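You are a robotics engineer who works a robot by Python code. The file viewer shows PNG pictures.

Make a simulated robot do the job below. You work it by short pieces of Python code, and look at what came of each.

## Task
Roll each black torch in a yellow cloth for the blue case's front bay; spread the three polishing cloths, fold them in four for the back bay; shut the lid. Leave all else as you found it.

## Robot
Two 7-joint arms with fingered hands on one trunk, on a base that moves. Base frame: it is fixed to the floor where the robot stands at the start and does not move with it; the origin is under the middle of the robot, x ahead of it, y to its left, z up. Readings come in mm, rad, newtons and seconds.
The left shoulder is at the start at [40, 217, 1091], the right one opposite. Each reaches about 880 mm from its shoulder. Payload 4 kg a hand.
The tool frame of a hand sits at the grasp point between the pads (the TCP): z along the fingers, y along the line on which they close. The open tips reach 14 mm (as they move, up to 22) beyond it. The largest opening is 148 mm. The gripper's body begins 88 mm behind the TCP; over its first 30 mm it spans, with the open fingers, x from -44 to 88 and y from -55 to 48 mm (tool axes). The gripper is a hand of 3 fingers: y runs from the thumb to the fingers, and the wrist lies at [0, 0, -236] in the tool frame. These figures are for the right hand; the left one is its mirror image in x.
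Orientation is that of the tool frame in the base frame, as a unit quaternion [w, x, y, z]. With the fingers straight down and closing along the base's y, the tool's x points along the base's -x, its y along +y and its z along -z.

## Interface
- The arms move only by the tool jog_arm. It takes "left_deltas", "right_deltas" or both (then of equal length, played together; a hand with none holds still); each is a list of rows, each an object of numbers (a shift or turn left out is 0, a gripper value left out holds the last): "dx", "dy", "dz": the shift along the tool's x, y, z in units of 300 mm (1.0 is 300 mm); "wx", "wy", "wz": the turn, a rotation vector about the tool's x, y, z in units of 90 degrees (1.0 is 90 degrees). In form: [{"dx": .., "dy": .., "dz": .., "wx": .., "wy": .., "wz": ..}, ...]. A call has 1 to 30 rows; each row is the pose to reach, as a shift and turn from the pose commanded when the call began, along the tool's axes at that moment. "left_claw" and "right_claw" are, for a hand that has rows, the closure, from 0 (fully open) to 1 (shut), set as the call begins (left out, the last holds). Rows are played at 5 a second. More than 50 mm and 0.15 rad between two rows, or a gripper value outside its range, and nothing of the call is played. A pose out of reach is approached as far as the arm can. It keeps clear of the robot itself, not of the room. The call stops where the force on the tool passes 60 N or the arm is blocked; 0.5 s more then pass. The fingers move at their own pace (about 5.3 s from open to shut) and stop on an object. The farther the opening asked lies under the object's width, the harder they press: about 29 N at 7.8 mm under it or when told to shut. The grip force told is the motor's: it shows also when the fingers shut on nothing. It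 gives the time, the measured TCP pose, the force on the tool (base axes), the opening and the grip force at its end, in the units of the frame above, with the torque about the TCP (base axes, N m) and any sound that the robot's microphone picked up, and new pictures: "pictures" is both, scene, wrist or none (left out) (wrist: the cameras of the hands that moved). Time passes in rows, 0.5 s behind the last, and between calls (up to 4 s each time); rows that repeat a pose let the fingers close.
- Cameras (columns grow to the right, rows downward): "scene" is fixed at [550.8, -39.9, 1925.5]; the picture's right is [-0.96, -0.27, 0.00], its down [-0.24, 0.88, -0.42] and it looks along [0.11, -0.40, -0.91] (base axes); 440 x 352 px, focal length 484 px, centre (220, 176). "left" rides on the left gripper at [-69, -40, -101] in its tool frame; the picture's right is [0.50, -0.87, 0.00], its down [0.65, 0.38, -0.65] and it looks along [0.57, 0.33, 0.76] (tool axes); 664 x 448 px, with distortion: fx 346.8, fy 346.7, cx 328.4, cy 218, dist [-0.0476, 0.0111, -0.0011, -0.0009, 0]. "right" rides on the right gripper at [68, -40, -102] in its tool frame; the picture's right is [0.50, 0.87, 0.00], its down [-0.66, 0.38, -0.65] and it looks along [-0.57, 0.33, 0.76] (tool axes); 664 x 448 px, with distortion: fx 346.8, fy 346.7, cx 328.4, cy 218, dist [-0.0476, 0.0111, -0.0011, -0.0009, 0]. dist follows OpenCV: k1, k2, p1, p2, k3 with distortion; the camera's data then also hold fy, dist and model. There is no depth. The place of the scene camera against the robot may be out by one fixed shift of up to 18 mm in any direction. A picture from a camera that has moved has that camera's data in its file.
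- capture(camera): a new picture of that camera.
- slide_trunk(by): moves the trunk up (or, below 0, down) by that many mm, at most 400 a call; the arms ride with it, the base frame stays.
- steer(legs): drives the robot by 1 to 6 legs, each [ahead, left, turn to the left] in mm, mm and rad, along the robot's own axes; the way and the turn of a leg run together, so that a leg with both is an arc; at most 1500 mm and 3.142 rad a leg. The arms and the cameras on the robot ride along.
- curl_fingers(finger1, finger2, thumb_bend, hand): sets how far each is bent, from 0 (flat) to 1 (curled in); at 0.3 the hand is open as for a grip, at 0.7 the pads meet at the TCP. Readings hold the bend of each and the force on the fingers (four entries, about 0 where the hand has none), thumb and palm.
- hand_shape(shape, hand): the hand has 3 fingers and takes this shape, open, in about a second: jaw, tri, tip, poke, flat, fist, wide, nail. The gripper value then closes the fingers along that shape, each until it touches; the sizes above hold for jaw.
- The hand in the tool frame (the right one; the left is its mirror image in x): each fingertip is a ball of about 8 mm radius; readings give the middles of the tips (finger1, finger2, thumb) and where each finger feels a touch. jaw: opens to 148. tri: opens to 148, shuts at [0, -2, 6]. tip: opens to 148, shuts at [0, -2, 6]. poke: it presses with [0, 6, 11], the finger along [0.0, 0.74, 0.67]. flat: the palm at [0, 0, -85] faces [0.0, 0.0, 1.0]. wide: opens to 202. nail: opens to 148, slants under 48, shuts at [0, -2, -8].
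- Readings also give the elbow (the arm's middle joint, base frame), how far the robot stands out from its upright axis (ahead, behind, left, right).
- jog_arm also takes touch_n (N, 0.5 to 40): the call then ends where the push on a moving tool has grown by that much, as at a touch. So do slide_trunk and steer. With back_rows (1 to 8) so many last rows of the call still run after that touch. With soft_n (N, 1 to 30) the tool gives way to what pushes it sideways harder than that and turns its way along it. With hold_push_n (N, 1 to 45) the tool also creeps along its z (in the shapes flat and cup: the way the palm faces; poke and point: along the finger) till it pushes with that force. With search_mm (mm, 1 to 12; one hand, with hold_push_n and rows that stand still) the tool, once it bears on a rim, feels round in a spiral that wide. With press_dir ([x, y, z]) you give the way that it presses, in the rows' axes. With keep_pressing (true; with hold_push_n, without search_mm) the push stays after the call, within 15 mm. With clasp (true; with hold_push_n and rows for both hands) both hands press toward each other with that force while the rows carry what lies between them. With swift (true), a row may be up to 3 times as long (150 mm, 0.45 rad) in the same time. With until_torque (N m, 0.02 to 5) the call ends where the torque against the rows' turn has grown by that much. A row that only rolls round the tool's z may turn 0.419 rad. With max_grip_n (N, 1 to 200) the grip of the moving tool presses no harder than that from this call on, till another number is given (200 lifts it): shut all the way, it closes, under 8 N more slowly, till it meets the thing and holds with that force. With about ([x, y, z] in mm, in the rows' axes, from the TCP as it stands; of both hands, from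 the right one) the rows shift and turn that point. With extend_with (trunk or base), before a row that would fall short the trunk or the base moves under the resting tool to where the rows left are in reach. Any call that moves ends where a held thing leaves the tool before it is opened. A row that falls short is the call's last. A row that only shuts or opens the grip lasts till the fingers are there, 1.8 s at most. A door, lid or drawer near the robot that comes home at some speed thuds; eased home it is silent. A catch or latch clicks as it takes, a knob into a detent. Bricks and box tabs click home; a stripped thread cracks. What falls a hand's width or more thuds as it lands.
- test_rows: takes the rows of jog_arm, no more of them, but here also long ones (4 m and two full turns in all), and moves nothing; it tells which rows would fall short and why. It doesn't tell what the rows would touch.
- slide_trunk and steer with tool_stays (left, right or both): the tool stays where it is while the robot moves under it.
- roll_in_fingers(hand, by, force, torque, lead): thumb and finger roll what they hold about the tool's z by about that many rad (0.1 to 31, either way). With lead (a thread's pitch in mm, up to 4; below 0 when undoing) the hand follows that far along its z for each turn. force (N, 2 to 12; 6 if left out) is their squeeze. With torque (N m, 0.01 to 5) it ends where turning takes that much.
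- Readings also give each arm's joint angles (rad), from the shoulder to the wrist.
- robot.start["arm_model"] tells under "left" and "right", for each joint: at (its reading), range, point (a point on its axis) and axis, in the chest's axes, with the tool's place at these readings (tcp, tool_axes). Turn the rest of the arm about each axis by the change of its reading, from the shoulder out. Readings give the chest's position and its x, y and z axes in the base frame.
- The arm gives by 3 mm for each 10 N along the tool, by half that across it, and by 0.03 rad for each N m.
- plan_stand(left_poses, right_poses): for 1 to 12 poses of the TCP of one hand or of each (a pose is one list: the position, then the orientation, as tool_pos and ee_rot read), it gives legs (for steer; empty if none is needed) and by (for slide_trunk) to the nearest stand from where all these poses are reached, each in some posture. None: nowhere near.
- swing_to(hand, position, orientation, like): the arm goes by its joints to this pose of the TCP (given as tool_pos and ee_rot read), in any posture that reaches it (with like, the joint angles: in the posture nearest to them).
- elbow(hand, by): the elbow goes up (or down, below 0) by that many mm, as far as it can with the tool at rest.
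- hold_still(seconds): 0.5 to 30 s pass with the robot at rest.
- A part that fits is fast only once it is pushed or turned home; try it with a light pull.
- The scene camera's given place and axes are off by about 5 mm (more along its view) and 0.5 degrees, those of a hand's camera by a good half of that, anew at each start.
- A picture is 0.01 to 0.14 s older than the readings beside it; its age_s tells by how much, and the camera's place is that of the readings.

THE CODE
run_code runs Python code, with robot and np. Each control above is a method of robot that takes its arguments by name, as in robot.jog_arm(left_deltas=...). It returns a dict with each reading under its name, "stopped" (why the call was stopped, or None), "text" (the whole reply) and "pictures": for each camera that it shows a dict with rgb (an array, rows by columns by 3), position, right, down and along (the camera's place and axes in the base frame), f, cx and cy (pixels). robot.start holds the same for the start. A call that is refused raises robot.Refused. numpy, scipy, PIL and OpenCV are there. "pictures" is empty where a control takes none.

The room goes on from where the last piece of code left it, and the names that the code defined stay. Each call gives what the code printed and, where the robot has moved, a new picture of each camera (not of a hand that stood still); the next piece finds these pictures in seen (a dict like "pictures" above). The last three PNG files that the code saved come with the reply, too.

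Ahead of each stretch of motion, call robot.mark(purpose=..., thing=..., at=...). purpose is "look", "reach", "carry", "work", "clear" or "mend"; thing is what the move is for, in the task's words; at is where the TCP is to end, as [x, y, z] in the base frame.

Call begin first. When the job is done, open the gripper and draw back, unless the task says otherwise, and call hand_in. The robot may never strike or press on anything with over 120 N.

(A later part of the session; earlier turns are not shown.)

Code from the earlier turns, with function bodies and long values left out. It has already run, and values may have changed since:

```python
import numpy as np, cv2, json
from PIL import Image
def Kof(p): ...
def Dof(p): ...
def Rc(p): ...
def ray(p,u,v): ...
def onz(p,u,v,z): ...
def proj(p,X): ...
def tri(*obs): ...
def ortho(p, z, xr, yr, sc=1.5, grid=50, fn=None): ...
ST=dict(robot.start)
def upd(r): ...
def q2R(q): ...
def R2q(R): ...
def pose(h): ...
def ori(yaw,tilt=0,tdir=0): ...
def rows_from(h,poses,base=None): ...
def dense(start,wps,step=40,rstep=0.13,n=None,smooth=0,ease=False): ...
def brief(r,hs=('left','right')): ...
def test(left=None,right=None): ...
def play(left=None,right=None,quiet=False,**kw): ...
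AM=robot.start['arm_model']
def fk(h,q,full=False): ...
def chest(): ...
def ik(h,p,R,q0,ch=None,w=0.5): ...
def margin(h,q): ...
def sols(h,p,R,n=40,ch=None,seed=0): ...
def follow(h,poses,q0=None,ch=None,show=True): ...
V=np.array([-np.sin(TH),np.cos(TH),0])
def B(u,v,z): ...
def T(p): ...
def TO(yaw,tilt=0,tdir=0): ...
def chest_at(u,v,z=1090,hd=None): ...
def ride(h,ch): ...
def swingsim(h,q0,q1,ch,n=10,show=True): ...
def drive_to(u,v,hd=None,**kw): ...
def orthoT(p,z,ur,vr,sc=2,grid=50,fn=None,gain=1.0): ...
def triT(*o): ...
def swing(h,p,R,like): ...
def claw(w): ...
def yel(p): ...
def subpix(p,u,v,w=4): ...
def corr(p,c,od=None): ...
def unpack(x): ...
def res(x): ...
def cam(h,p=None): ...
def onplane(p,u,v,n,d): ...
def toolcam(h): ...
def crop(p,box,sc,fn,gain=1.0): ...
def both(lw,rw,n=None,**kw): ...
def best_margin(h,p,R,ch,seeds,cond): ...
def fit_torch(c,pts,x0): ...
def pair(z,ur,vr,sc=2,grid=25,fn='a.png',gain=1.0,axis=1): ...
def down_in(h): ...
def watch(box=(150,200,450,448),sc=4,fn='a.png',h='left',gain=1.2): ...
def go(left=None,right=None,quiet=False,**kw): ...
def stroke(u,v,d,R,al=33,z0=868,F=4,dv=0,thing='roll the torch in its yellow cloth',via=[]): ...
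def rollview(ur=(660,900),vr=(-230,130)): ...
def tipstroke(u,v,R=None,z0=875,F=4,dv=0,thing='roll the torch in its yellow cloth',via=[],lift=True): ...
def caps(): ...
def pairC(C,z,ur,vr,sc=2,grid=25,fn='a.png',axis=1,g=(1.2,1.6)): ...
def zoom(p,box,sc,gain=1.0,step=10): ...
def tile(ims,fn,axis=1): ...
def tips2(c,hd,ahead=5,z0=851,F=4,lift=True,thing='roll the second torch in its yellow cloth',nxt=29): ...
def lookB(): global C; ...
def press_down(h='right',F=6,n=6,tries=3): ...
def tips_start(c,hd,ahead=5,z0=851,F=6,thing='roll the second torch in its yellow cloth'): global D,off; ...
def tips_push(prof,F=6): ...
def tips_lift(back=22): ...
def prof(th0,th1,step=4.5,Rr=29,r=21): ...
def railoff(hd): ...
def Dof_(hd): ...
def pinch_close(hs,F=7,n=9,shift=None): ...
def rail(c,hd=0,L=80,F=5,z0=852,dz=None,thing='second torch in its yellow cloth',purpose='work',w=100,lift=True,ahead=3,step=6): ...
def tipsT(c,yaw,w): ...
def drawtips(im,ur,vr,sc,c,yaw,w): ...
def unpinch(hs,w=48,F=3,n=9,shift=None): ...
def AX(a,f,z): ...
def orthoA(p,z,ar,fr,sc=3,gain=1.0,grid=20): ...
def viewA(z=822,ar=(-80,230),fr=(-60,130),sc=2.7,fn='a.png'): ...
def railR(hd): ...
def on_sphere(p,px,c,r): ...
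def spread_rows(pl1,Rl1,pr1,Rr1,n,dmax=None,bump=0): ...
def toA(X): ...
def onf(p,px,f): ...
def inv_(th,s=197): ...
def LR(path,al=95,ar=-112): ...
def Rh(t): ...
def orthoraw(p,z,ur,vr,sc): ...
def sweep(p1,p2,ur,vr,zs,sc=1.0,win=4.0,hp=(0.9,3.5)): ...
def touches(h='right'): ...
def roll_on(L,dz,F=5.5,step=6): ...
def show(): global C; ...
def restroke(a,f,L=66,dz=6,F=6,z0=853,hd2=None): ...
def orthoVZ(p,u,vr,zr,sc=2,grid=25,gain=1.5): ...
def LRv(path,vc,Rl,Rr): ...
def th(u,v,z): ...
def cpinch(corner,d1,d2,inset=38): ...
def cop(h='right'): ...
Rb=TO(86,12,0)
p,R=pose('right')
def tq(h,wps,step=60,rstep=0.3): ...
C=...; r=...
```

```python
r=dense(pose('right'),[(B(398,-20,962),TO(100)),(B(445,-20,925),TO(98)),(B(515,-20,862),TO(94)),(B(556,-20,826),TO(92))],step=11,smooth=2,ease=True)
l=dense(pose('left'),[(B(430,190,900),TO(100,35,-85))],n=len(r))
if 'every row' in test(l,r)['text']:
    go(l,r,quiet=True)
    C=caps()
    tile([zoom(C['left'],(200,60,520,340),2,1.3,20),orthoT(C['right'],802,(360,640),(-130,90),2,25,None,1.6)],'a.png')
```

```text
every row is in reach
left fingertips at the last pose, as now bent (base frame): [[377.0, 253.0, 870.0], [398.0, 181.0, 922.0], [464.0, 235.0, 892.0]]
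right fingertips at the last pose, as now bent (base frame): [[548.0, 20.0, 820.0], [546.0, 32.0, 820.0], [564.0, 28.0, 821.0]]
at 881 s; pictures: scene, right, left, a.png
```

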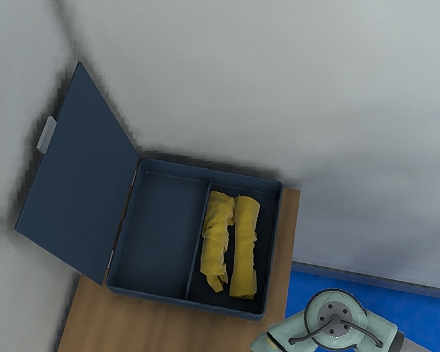

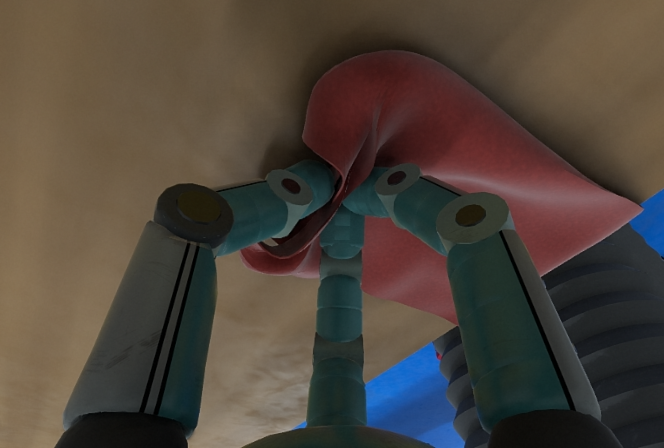

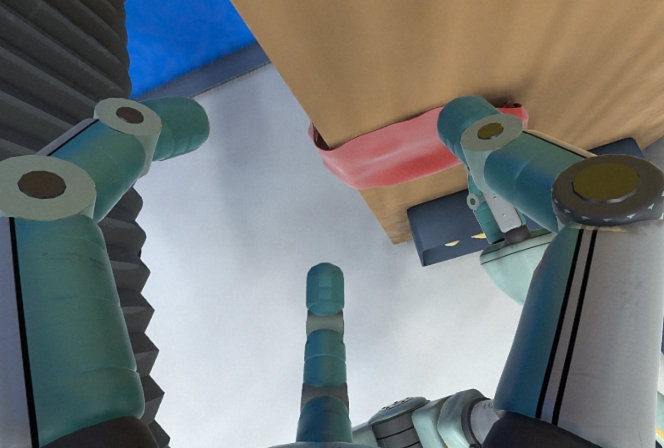

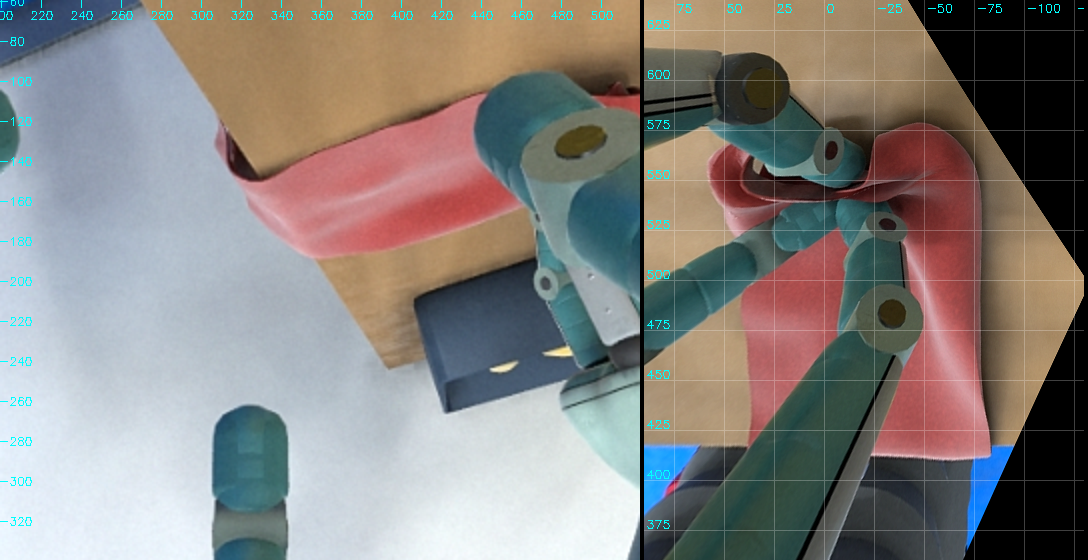

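```python
def onv(p,px,v):
    o,d=ray(p,*px);return np.round(T(o+d*((v-T(o)[1])/(d@V))),1).tolist()
print(T(C['left']['position']))
for px in [(310,122),(308,132),(318,148),(330,150),(325,145)]: print(px,onv(C['left'],px,38))
tile([zoom(C['left'],(290,100,400,200),6,1.3,10)],'a.png')
```

```text
[453.2 307.4 941. ]
(310, 122) [404.8, 38.0, 770.9]
(308, 132) [400.7, 38.0, 779.7]
(318, 148) [405.6, 38.0, 798.0]
(330, 150) [415.3, 38.0, 803.8]
(325, 145) [412.3, 38.0, 797.7]
at 881 s; pictures: a.png
```

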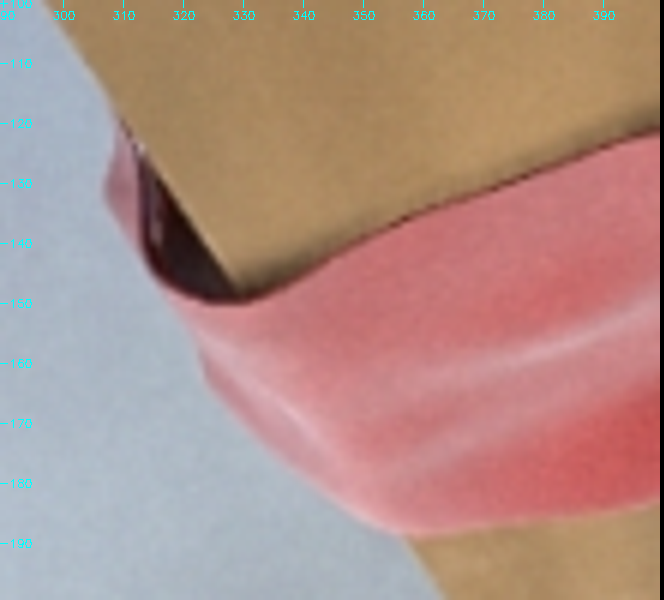

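```python
Rr=TO(91,0.6,180)
r=dense(pose('right'),[(B(572,-20,821),Rr),(B(576,-20,818),Rr)],step=8,smooth=1)
go(right=r,quiet=True)
F0=np.array(ST['right_ft_force']);T0=np.array(ST['right_ft_torque'])
press_down('right',F=5,n=4);print(T(pose('right')[0]),cop())
for kw in (dict(finger1=.69,finger2=.69,thumb_bend=.57),dict(thumb_bend=.42)):
    r_=upd(robot.curl_fingers(hand='right',**kw));print(ST['right_fingertips'],cop(),ST['right_finger forces'])
C=caps()
tile([zoom(C['left'],(280,60,600,240),2.1,1.3,20),np.clip(C['right']['rgb']*1.6,0,255).astype(np.uint8)],'a.png')
```

```text
[576.1 -20.3 817.1] ([14.7, -3.3, -0.0], [0.0, 0.0, 2.1])
[[8.2, 4.5, 6.0], [-8.0, 5.0, 6.1], [-0.7, -32.7, 6.3]] ([-264.1, 123.4, 0.6], [0.2, -0.2, 0.2]) [0.0, 0.0, 0.0, 0.0, 0.0, 0.0]
[[8.2, 4.5, 6.0], [-8.0, 5.0, 6.1], [-0.1, -58.9, 6.7]] ([188.6, 120.1, 0.6], [0.1, 0.0, -0.1]) [0.0, 0.0, 0.0, 0.0, 0.0, 0.0]
at 885 s; pictures: scene, right, a.png
```

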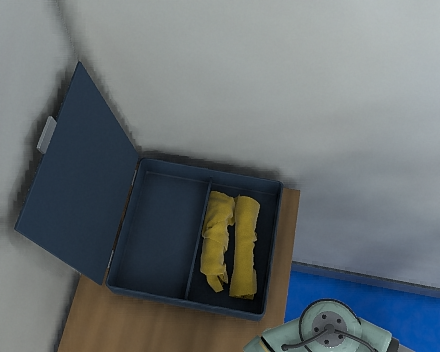

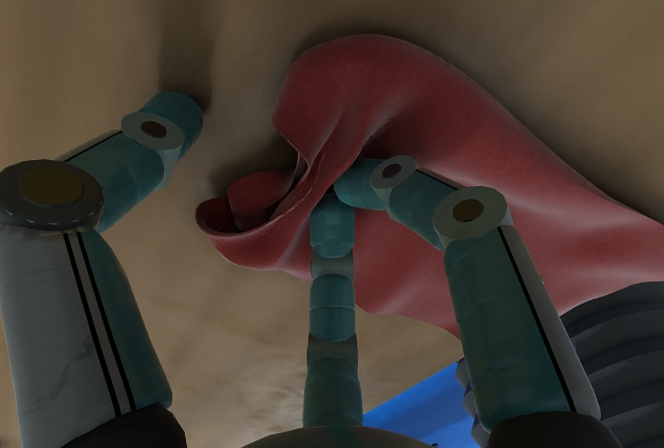

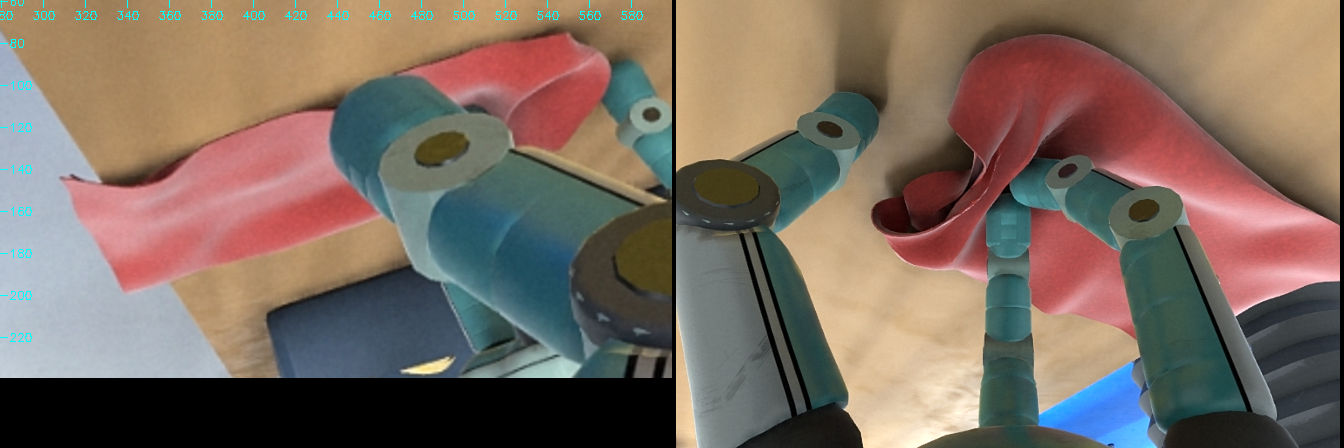

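```python
import datetime
C=caps()
print(C.keys())
for h in ['left','right']:
    p,R=pose(h); print(h,T(p))
import inspect
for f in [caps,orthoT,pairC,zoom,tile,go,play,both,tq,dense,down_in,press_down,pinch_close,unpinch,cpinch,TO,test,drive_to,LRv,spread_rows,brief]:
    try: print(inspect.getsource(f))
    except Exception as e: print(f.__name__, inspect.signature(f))
```

```text
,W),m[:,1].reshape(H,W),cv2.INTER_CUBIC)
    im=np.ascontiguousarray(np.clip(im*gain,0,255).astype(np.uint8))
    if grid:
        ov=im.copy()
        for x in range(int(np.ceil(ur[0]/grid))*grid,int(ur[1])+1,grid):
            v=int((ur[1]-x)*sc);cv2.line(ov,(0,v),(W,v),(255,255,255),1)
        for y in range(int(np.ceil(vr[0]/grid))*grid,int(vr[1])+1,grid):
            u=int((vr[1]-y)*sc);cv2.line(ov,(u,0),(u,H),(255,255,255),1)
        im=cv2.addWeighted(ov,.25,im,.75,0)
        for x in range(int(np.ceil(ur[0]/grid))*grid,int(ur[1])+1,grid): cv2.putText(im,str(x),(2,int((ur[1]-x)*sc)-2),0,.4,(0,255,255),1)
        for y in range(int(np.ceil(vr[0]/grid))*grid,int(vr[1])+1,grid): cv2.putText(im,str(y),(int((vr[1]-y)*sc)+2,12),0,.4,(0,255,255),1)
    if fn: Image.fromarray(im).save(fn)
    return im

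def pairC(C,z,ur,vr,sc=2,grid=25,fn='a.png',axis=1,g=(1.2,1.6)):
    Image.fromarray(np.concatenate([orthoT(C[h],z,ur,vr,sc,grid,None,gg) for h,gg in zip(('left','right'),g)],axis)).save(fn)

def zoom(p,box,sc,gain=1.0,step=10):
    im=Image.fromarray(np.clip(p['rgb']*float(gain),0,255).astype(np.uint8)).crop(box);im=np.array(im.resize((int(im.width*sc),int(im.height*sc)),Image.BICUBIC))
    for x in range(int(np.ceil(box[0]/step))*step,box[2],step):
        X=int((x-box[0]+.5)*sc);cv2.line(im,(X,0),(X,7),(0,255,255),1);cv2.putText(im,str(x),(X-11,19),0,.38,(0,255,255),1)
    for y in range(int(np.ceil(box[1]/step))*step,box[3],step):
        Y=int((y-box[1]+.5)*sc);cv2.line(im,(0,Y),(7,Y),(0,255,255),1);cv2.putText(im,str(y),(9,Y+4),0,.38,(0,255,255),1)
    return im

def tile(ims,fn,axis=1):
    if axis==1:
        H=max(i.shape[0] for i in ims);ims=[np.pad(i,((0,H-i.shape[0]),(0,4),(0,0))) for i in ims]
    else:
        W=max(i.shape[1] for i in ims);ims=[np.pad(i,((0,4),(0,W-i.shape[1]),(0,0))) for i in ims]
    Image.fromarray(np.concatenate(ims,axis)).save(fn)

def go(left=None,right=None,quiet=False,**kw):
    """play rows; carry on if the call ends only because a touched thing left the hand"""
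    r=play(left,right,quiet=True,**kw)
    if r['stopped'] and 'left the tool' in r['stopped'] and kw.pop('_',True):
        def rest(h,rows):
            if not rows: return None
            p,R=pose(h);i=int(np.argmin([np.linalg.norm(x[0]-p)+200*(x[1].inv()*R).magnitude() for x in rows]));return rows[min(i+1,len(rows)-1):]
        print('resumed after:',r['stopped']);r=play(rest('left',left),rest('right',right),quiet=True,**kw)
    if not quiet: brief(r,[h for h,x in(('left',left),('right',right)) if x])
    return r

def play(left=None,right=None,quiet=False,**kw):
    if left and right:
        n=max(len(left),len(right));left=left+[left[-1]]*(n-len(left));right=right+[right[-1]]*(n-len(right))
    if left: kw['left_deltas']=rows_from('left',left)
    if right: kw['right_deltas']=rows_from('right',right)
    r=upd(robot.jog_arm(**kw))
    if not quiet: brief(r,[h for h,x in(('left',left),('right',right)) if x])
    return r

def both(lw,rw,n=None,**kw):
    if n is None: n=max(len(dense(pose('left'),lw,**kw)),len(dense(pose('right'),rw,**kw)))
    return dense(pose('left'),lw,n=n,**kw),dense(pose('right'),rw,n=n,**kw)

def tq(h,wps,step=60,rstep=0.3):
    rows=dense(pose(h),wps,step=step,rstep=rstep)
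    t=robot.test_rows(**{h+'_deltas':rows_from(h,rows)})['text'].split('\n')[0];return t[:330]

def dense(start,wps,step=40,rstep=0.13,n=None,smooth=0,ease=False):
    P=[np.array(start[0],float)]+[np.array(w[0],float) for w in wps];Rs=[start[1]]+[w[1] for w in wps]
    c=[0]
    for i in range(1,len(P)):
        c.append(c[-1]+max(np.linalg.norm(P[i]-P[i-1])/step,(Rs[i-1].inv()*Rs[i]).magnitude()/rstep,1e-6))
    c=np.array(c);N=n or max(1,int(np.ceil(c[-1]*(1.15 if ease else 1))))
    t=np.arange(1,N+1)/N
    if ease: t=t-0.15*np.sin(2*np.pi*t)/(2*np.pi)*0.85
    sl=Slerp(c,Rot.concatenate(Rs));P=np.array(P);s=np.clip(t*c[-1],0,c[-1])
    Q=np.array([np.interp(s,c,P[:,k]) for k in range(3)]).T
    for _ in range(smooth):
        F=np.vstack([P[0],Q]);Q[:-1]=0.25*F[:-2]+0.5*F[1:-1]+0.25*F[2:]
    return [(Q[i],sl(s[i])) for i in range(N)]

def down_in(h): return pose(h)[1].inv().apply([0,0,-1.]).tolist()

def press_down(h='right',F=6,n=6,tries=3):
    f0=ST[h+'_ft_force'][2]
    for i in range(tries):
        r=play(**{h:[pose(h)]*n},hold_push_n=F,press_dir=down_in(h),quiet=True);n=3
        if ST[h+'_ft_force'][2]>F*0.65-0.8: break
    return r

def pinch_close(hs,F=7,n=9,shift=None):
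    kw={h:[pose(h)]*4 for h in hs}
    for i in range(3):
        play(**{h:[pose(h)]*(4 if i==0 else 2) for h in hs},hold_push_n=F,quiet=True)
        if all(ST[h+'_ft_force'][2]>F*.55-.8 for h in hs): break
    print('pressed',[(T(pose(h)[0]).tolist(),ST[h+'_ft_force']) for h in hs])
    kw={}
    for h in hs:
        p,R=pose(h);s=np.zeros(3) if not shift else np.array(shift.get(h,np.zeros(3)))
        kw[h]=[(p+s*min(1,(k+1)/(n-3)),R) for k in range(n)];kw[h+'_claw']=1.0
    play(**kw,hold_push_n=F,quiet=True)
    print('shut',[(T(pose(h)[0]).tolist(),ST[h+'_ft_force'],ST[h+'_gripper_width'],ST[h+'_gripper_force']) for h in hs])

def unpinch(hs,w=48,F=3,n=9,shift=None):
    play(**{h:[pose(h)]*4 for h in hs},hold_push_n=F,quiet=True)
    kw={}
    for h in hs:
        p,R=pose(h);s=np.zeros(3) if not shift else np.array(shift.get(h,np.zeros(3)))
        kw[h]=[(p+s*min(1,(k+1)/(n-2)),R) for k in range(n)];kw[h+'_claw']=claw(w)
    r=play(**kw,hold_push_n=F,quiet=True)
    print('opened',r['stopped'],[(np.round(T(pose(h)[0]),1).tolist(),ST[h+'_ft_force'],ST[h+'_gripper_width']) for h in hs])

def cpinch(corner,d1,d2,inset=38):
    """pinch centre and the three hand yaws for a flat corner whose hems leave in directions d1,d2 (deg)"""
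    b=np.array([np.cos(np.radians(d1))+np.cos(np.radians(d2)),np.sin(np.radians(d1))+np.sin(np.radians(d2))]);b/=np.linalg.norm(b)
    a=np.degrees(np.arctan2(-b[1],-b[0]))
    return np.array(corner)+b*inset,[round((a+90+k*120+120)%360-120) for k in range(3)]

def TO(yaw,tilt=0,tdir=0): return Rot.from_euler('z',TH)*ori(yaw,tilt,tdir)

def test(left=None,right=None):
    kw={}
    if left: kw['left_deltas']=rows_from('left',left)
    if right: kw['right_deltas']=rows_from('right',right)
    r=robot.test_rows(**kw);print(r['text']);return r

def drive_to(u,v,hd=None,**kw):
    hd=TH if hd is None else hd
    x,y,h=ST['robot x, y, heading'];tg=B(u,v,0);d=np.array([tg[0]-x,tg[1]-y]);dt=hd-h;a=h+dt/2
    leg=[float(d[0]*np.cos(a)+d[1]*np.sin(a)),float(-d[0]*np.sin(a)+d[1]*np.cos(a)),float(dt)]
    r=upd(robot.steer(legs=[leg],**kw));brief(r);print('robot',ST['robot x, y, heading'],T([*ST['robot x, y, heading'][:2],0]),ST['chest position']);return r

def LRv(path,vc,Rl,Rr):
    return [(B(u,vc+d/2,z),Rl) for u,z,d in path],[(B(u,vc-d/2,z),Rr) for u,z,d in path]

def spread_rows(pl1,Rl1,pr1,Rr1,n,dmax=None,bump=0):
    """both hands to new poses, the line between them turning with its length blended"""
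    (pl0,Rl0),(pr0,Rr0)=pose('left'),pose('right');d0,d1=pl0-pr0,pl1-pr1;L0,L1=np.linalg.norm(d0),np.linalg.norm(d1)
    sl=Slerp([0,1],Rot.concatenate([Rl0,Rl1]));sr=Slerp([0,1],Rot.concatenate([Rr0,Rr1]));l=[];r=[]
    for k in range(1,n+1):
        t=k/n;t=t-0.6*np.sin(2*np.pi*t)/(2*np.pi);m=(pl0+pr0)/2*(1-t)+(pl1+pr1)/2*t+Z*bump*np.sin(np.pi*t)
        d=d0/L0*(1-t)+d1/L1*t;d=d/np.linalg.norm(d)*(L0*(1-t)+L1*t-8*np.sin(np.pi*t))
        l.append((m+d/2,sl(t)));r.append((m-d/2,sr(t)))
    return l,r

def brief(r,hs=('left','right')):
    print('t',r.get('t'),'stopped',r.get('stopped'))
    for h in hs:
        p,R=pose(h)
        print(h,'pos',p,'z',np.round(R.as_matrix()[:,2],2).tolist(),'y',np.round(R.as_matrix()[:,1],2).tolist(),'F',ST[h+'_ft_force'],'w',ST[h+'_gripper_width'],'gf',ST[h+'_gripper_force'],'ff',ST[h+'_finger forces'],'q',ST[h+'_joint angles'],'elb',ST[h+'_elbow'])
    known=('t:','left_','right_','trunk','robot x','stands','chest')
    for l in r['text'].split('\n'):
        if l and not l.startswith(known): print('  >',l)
at 885 s; pictures: none, as the robot has not moved
```

```python
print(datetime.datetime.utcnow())
tile([C['left']['rgb'],np.clip(C['right']['rgb']*1.4,0,255).astype(np.uint8)],'a.png')
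pairC(C,803,(380,680),(-150,120),2,25,'b.png')
Image.fromarray(C['scene']['rgb']).resize((880,704)).save('c.png')
brief({'text':''})
```

```text
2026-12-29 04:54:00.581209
Traceback (most recent call last):
  File "code289", line 4, in <module>
    Image.fromarray(C['scene']['rgb']).resize((880,704)).save('c.png')
                    ~^^^^^^^^^
KeyError: 'scene'
at 885 s; pictures: a.png, b.png
```

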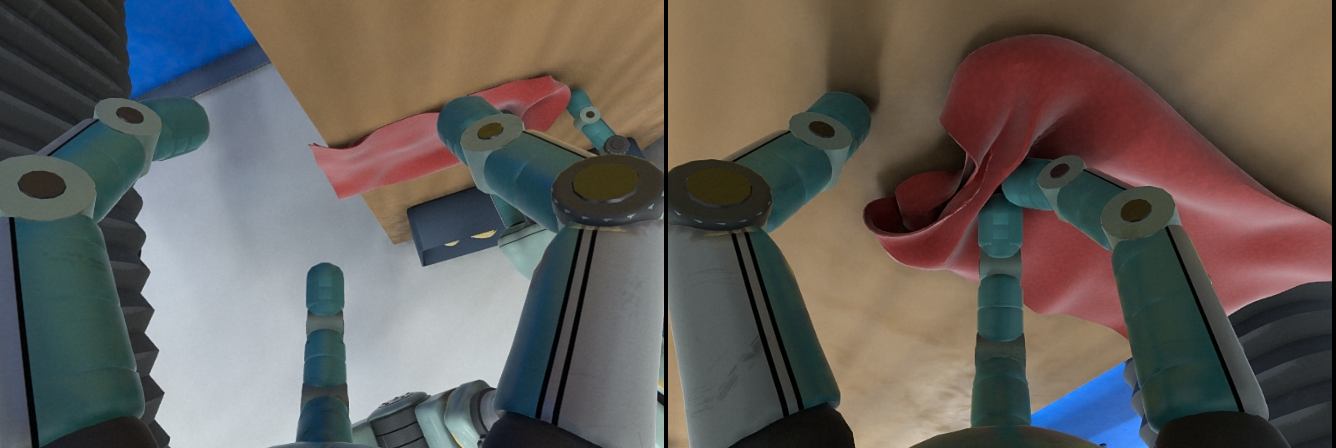

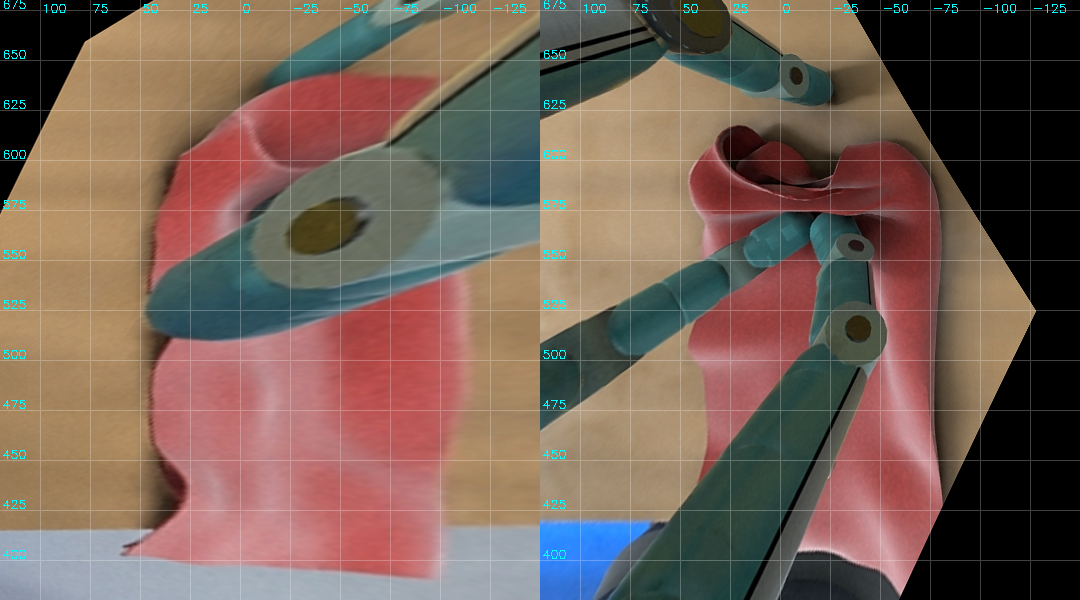

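```python
for tilt in (40,45,50,55):
    R=TO(90,tilt,0)
    print(tilt,np.round(R.as_matrix()[:,2],2),tq('right',[(B(540,-20,870),TO(90,10,0)),(B(400,-20,860),TO(90,tilt-10,0)),(B(368,-20,810),R),(B(380,-20,785),R),(B(404,-20,790),R),(B(406,-20,813),R)]))
for tilt in (20,30,40):
    print('back',tilt,tq('right',[(B(500,-20,830),TO(90,tilt,180))]))
print(ST['right_joint angles'],[j['range'] for j in robot.start['arm_model']['right']['joints']] if 'joints' in robot.start['arm_model']['right'] else robot.start['arm_model']['right'].keys())
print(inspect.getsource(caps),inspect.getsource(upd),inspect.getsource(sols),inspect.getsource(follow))
print({k:v for k,v in ST.items() if k.startswith('right') or not k.startswith('left')and k not in('text','pictures')})
```

```text
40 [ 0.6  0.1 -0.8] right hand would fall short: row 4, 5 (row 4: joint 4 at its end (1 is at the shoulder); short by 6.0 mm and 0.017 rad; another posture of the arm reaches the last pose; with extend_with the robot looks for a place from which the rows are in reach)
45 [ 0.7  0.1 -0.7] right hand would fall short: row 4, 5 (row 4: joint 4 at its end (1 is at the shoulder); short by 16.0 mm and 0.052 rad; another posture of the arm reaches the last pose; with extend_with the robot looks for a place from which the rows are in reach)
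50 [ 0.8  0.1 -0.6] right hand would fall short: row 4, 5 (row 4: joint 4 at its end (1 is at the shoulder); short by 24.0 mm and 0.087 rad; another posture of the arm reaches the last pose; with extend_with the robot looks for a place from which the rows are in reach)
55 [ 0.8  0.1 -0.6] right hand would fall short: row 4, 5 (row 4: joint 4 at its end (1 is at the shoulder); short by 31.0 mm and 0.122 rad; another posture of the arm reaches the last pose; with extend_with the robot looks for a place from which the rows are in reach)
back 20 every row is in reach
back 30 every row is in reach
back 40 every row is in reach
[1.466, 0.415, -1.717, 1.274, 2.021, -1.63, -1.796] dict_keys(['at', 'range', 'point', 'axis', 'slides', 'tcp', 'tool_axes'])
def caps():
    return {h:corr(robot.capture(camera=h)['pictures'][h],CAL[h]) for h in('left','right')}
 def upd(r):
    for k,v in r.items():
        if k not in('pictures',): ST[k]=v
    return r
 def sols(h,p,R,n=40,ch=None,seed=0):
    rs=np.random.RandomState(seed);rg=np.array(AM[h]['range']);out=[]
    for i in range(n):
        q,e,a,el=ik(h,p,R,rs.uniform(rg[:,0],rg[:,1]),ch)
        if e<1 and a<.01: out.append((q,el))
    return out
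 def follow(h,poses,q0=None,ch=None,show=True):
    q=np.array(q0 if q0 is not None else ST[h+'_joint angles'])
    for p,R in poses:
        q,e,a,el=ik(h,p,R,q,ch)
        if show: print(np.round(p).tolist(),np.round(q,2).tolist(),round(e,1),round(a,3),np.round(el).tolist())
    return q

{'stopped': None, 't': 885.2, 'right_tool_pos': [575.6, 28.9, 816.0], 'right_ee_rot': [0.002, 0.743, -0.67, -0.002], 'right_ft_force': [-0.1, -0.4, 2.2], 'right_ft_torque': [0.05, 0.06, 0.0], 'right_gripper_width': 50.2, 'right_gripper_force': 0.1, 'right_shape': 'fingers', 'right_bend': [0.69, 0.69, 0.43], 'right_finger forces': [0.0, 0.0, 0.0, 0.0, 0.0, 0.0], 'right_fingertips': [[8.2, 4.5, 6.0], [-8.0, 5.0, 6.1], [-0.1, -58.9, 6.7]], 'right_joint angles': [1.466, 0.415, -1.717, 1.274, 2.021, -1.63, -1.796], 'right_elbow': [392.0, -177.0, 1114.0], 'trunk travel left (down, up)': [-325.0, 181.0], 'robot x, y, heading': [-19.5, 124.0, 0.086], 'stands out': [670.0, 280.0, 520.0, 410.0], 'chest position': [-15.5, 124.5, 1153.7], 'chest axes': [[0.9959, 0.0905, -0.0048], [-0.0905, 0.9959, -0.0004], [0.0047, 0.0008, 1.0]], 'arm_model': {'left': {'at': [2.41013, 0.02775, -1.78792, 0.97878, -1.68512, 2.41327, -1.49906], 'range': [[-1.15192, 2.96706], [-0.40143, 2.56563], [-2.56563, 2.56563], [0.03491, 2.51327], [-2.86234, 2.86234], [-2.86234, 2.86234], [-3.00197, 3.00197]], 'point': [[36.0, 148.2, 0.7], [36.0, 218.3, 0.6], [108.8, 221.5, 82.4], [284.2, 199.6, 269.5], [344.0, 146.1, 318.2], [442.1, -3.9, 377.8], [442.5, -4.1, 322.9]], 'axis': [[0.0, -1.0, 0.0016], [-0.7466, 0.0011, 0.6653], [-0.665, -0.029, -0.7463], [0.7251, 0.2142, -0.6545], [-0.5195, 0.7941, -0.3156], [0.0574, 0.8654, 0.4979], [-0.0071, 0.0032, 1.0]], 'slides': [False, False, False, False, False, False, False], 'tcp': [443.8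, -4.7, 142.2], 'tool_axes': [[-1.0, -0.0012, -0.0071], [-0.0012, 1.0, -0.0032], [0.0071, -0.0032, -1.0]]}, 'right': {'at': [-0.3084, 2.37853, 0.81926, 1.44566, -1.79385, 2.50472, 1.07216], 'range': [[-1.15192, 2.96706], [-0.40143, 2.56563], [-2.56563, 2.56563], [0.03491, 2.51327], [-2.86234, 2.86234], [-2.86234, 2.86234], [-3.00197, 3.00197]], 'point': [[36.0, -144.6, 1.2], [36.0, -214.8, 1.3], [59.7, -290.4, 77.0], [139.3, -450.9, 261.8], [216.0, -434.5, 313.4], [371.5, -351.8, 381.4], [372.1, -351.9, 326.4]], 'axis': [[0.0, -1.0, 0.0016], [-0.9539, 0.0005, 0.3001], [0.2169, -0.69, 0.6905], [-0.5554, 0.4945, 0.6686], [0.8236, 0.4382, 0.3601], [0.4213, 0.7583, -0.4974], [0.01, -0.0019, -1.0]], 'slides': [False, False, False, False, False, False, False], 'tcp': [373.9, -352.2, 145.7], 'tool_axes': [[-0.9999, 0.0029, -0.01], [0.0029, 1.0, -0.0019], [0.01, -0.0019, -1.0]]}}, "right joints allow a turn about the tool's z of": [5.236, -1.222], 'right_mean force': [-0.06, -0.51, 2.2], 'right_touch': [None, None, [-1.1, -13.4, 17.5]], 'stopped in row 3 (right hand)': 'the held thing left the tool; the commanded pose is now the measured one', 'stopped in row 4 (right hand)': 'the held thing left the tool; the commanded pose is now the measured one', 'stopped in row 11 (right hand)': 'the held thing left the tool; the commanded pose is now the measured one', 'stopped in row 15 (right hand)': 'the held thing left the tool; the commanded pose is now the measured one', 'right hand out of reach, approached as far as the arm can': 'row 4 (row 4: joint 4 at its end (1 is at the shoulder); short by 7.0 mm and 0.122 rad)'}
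at 885 s; pictures: scene
```

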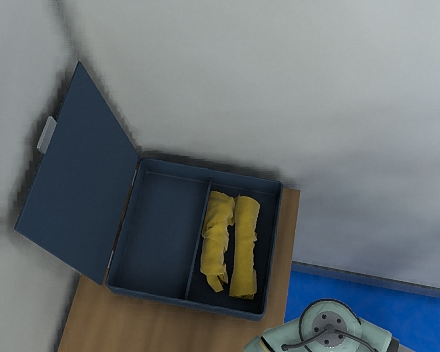

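```python
robot.mark(purpose='reach',thing='red polishing cloth',at=B(404,-20,795).tolist())
r=upd(robot.slide_trunk(by=45));brief(r)
R=TO(90,45,0)
rows=dense(pose('right'),[(B(470,-20,872),TO(90,22,0)),(B(385,-20,850),TO(90,40,0)),(B(368,-20,810),R),(B(380,-20,790),R),(B(402,-20,791),R)],step=30,smooth=1,ease=True)
t=test(None,rows)
if 'every row' in t['text']:
    r=go(None,rows,touch_n=None) if False else go(None,rows)
    C=caps();tile([C['left']['rgb'],np.clip(C['right']['rgb']*1.4,0,255).astype(np.uint8)],'a.png')
```

```text
t 886.5 stopped None
left pos [412.4 225.5 944.4] z [0.1, -0.56, -0.82] y [-0.97, -0.24, 0.05] F [-1.1, -0.7, -0.1] w 89.7 gf 0.1 ff [0.1, 0.0, 0.1, 0.0, 0.0, 0.0] q [1.358, 0.784, -1.482, 2.063, -1.904, 1.164, 1.079] elb [251.0, 603.0, 1141.0]
right pos [576.1  29.3 860.2] z [-0.01, -0.0, -1.0] y [-0.99, -0.1, 0.01] F [-0.2, 0.1, 0.1] w 49.9 gf 0.0 ff [0.0, 0.0, 0.0, 0.0, 0.0, 0.0] q [1.47, 0.415, -1.719, 1.276, 2.025, -1.628, -1.796] elb [392.0, -177.0, 1158.0]
every row is in reach
right fingertips at the last pose, as now bent (base frame): [[403.0, 6.0, 784.0], [402.0, 22.0, 784.0], [448.0, 18.0, 829.0]]
t 889.1 stopped None
right pos [401.9  13.4 792.1] z [0.7, 0.06, -0.71] y [-0.71, -0.06, -0.71] F [-0.7, -0.2, -1.0] w 49.9 gf 0.1 ff [0.0, 0.0, 0.0, 0.1, 0.0, 0.0] q [1.161, 0.581, -2.149, 2.335, 0.71, -2.04, -0.408] elb [340.0, -241.0, 1055.0]
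  > right joints allow a turn about the tool's z of: [5.236, -2.967]
at 889 s; pictures: scene, right, left, a.png
```

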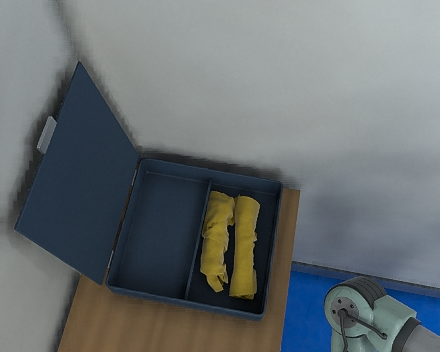

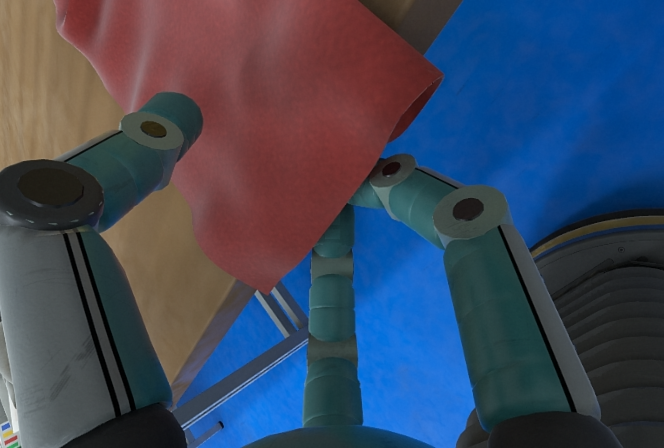

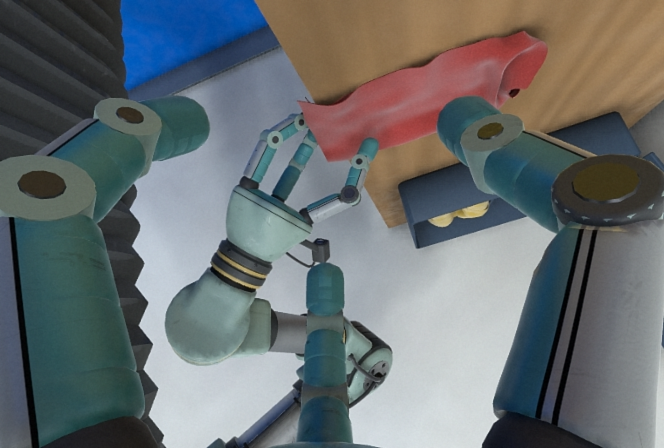

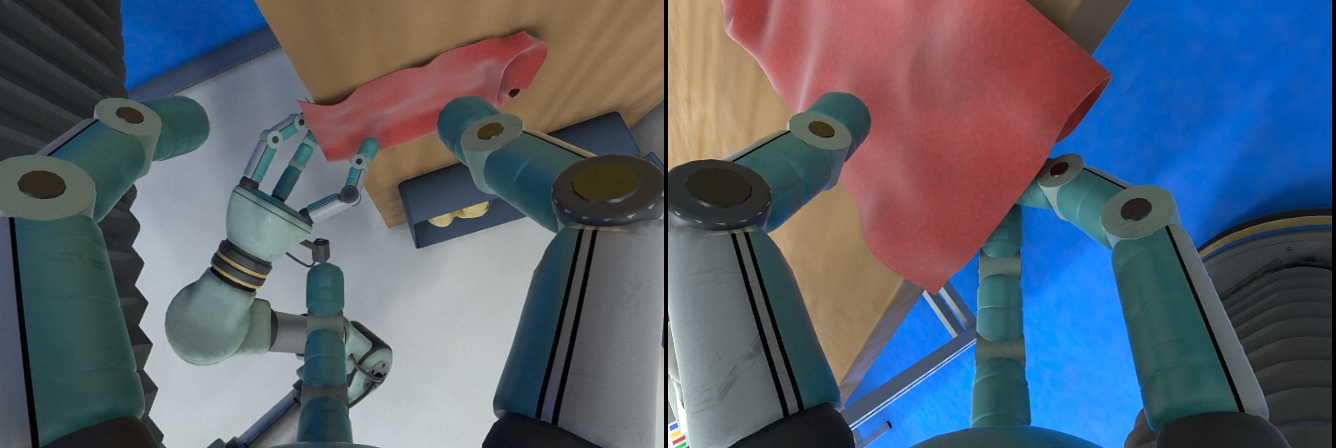

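```python
tile([zoom(C['left'],(250,70,400,190),4.5,1.2),zoom(C['right'],(230,40,470,310),2.4,1.7,20)],'a.png')
for z in (803,):
    pairC(C,z,(370,520),(-110,70),3,10,'b.png')
```

```text
at 889 s; pictures: a.png, b.png
```

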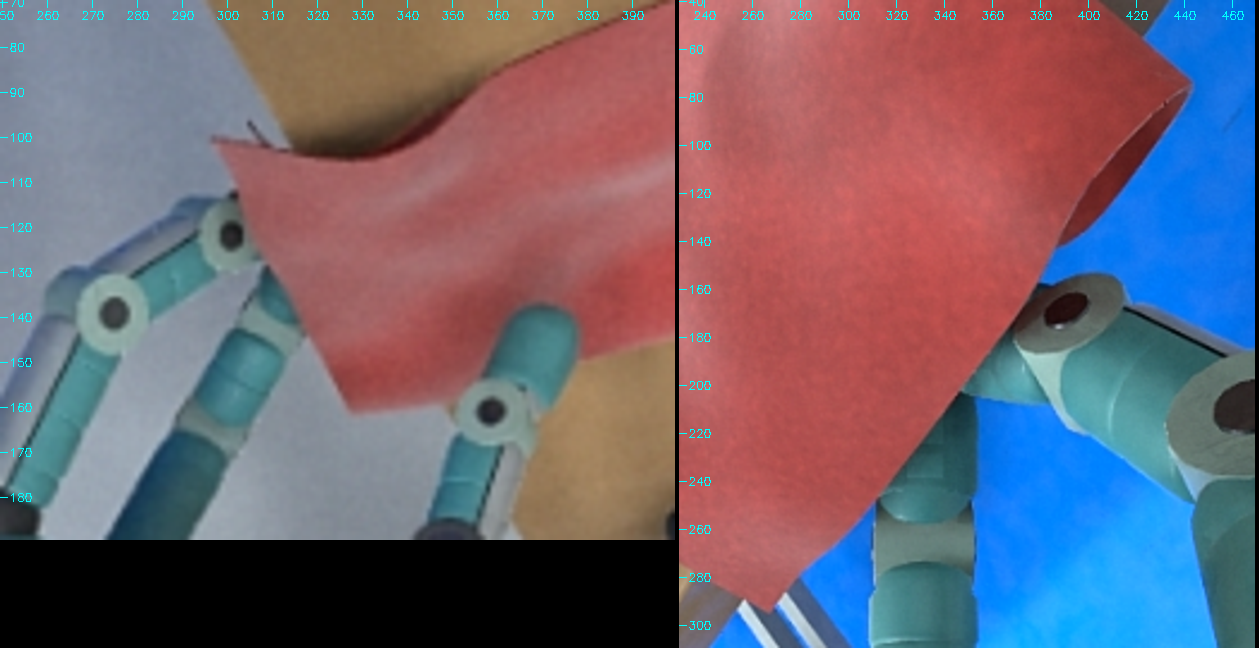

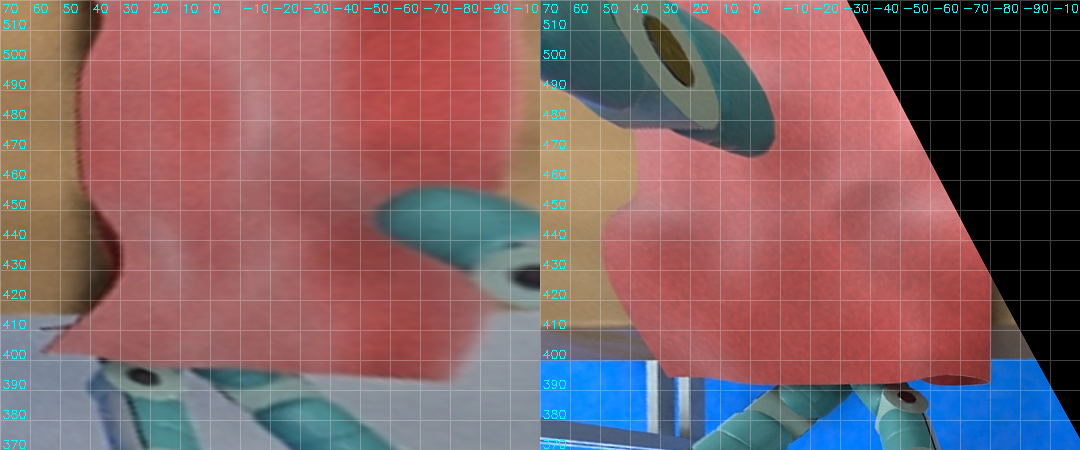

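```python
R=TO(90,45,0)
robot.mark(purpose='reach',thing='red polishing cloth',at=B(405,-22,816).tolist())
rows=dense(pose('right'),[(B(402,-22,808),R),(B(405,-22,816),R)],step=9)
r=go(None,rows,touch_n=4)
C=caps()
tile([zoom(C['left'],(250,70,400,190),4.5,1.2),zoom(C['right'],(230,60,490,350),2.2,1.7,20)],'a.png')
```

```text
t 890.5 stopped None
right pos [405.7  12.5 816.1] z [0.7, 0.06, -0.71] y [-0.7, -0.06, -0.71] F [0.2, -0.8, -1.4] w 49.9 gf 0.1 ff [0.0, 0.1, 0.0, 0.0, 0.0, 0.0] q [1.199, 0.599, -2.112, 2.389, 0.782, -2.077, -0.415] elb [343.0, -246.0, 1068.0]
  > right joints allow a turn about the tool's z of: [5.236, -2.967]
at 891 s; pictures: scene, right, a.png
```

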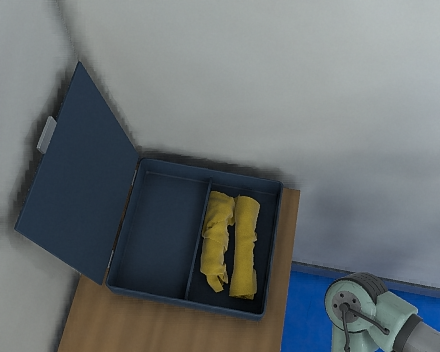

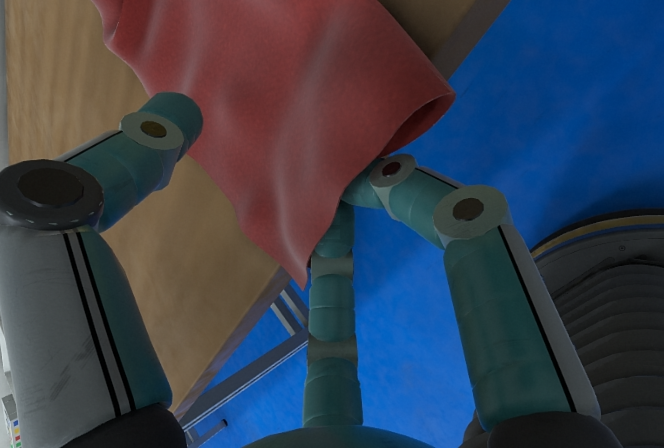

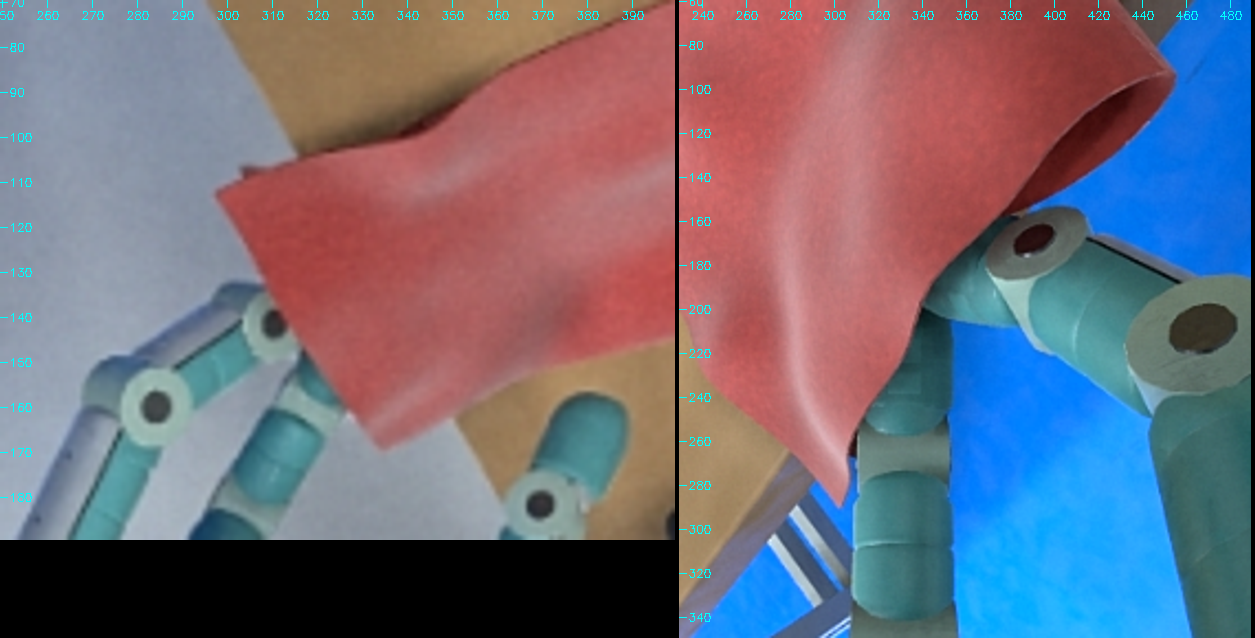

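```python
R=TO(90,45,0)
robot.mark(purpose='reach',thing='red polishing cloth',at=B(414,-22,820).tolist())
rows=dense(pose('right'),[(B(408,-22,820),R),(B(414,-22,820),R)],step=6)
r=go(None,rows,quiet=True)
r=upd(robot.curl_fingers(finger1=.72,finger2=.72,thumb_bend=.78,hand='right'));brief(r,['right']);print(ST['right_bend'],ST['right_fingertips'])
C=caps()
tile([zoom(C['left'],(250,70,400,190),4.5,1.2),zoom(C['right'],(230,60,490,350),2.2,1.7,20)],'a.png')
```

```text
t 892.7 stopped None
right pos [413.6  13.  819.5] z [0.7, 0.06, -0.71] y [-0.71, -0.06, -0.71] F [-0.2, -0.4, -1.0] w 2.1 gf 0.0 ff [0.1, 0.1, 0.1, 0.0, 0.0, 0.1] q [1.227, 0.597, -2.121, 2.375, 0.78, -2.037, -0.429] elb [347.0, -245.0, 1078.0]
[0.69, 0.69, 0.69] [[5.5, 8.2, 5.7], [-6.3, 7.6, 5.3], [-0.3, -8.9, 4.0]]
at 893 s; pictures: scene, right, a.png
```

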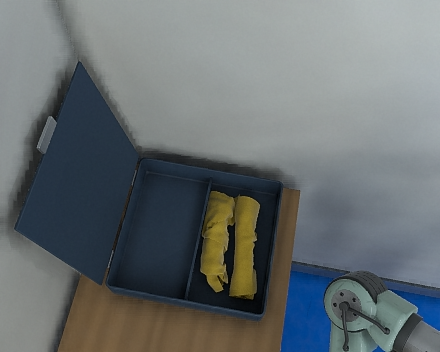

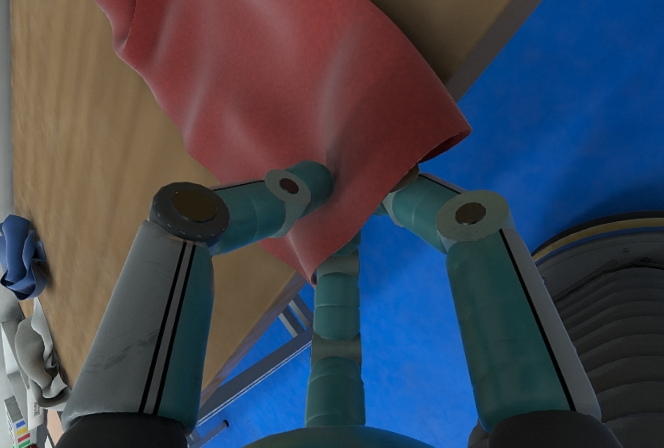

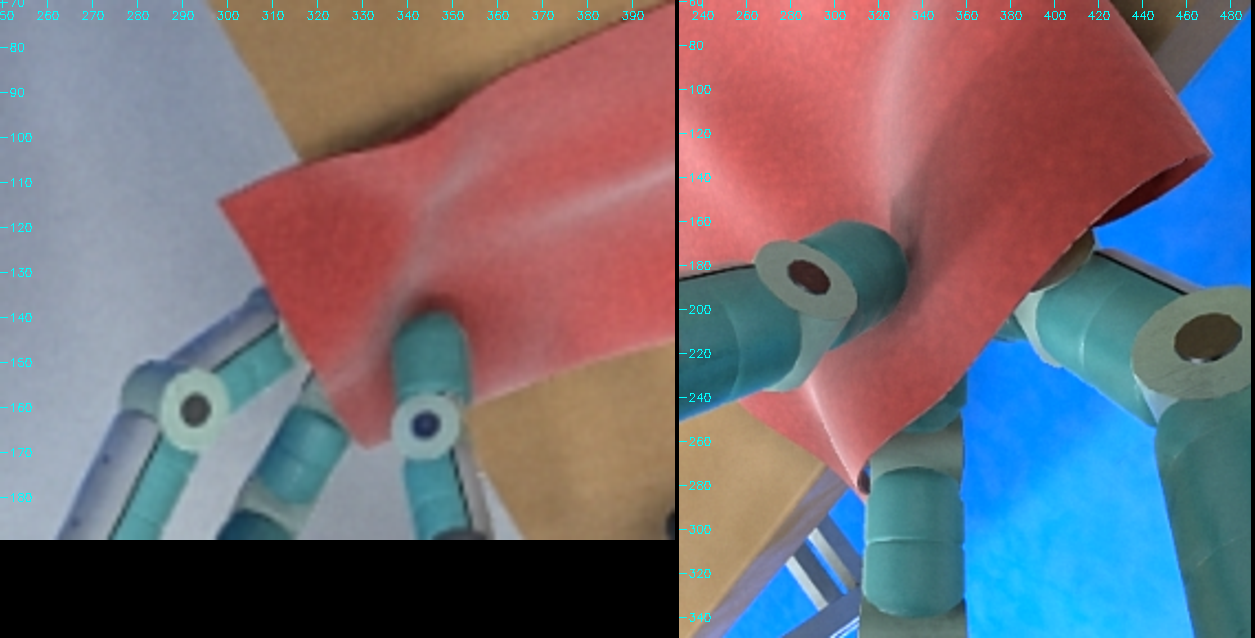

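```python
r=upd(robot.hold_still(seconds=0.5));brief(r,['right']);print(ST['right_bend'],ST['right_fingertips'])
```

```text
t 893.3 stopped None
right pos [413.6  13.  819.5] z [0.7, 0.06, -0.71] y [-0.71, -0.06, -0.71] F [-0.3, -0.7, -1.1] w 2.1 gf 0.1 ff [0.0, 0.1, 0.0, 0.0, 0.0, 0.1] q [1.227, 0.597, -2.121, 2.375, 0.78, -2.037, -0.429] elb [347.0, -245.0, 1078.0]
[0.69, 0.69, 0.69] [[5.9, 7.6, 6.6], [-5.8, 8.1, 5.6], [-0.3, -8.9, 4.0]]
at 893 s; pictures: scene
```

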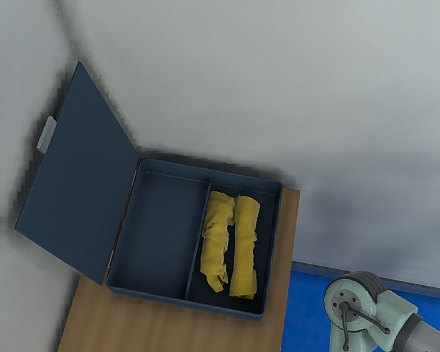

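```python
r=upd(robot.curl_fingers(finger1=.8,finger2=.8,thumb_bend=.85,hand='right'));brief(r,['right']);print(ST['right_bend'],ST['right_fingertips'],ST['right_touch'])
```

```text
t 894.4 stopped None
right pos [413.6  13.  819.5] z [0.7, 0.06, -0.71] y [-0.71, -0.06, -0.71] F [-0.2, -0.7, -1.0] w 1.8 gf 0.0 ff [0.0, 0.0, 0.1, 0.1, 0.0, 0.1] q [1.227, 0.597, -2.121, 2.375, 0.78, -2.037, -0.429] elb [347.0, -245.0, 1078.0]
[0.7, 0.7, 0.69] [[6.5, 10.2, 4.2], [-5.2, 8.7, 4.1], [0.4, -5.3, 3.4]] [None, None, [-1.1, -13.4, 17.5]]
at 894 s; pictures: scene
```

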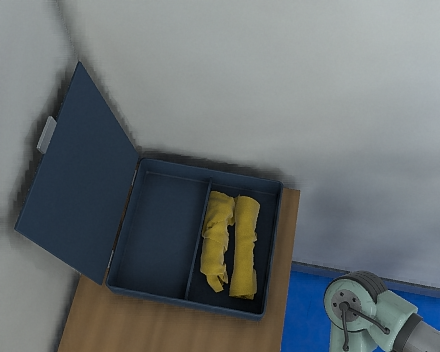

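```python
robot.mark(purpose='work',thing='red polishing cloth',at=B(420,-22,975).tolist())
rows=dense(pose('right'),[(B(405,-22,850),TO(90,36,0)),(B(395,-22,910),TO(90,20,0)),(B(415,-22,975),TO(90,8,0))],step=22,smooth=1,ease=True)
t=test(None,rows)
if 'every row' in t['text']:
    r=go(None,rows)
    C=caps();tile([C['left']['rgb'],np.clip(C['right']['rgb']*1.4,0,255).astype(np.uint8)],'a.png')
```

```text
every row is in reach
right fingertips at the last pose, as now bent (base frame): [[406.0, 7.0, 969.0], [406.0, 19.0, 969.0], [421.0, 14.0, 972.0]]
t 897.4 stopped None
right pos [415.2  13.1 974.5] z [0.14, 0.02, -0.99] y [-0.99, -0.08, -0.14] F [-0.2, -0.4, -0.8] w 1.8 gf 0.0 ff [0.0, 0.0, 0.1, 0.0, 0.0, 0.1] q [1.806, 0.67, -1.834, 2.208, 1.988, -1.623, -1.112] elb [353.0, -265.0, 1263.0]
  > right joints allow a turn about the tool's z of: [4.363, -2.443]
at 897 s; pictures: scene, right, a.png
```

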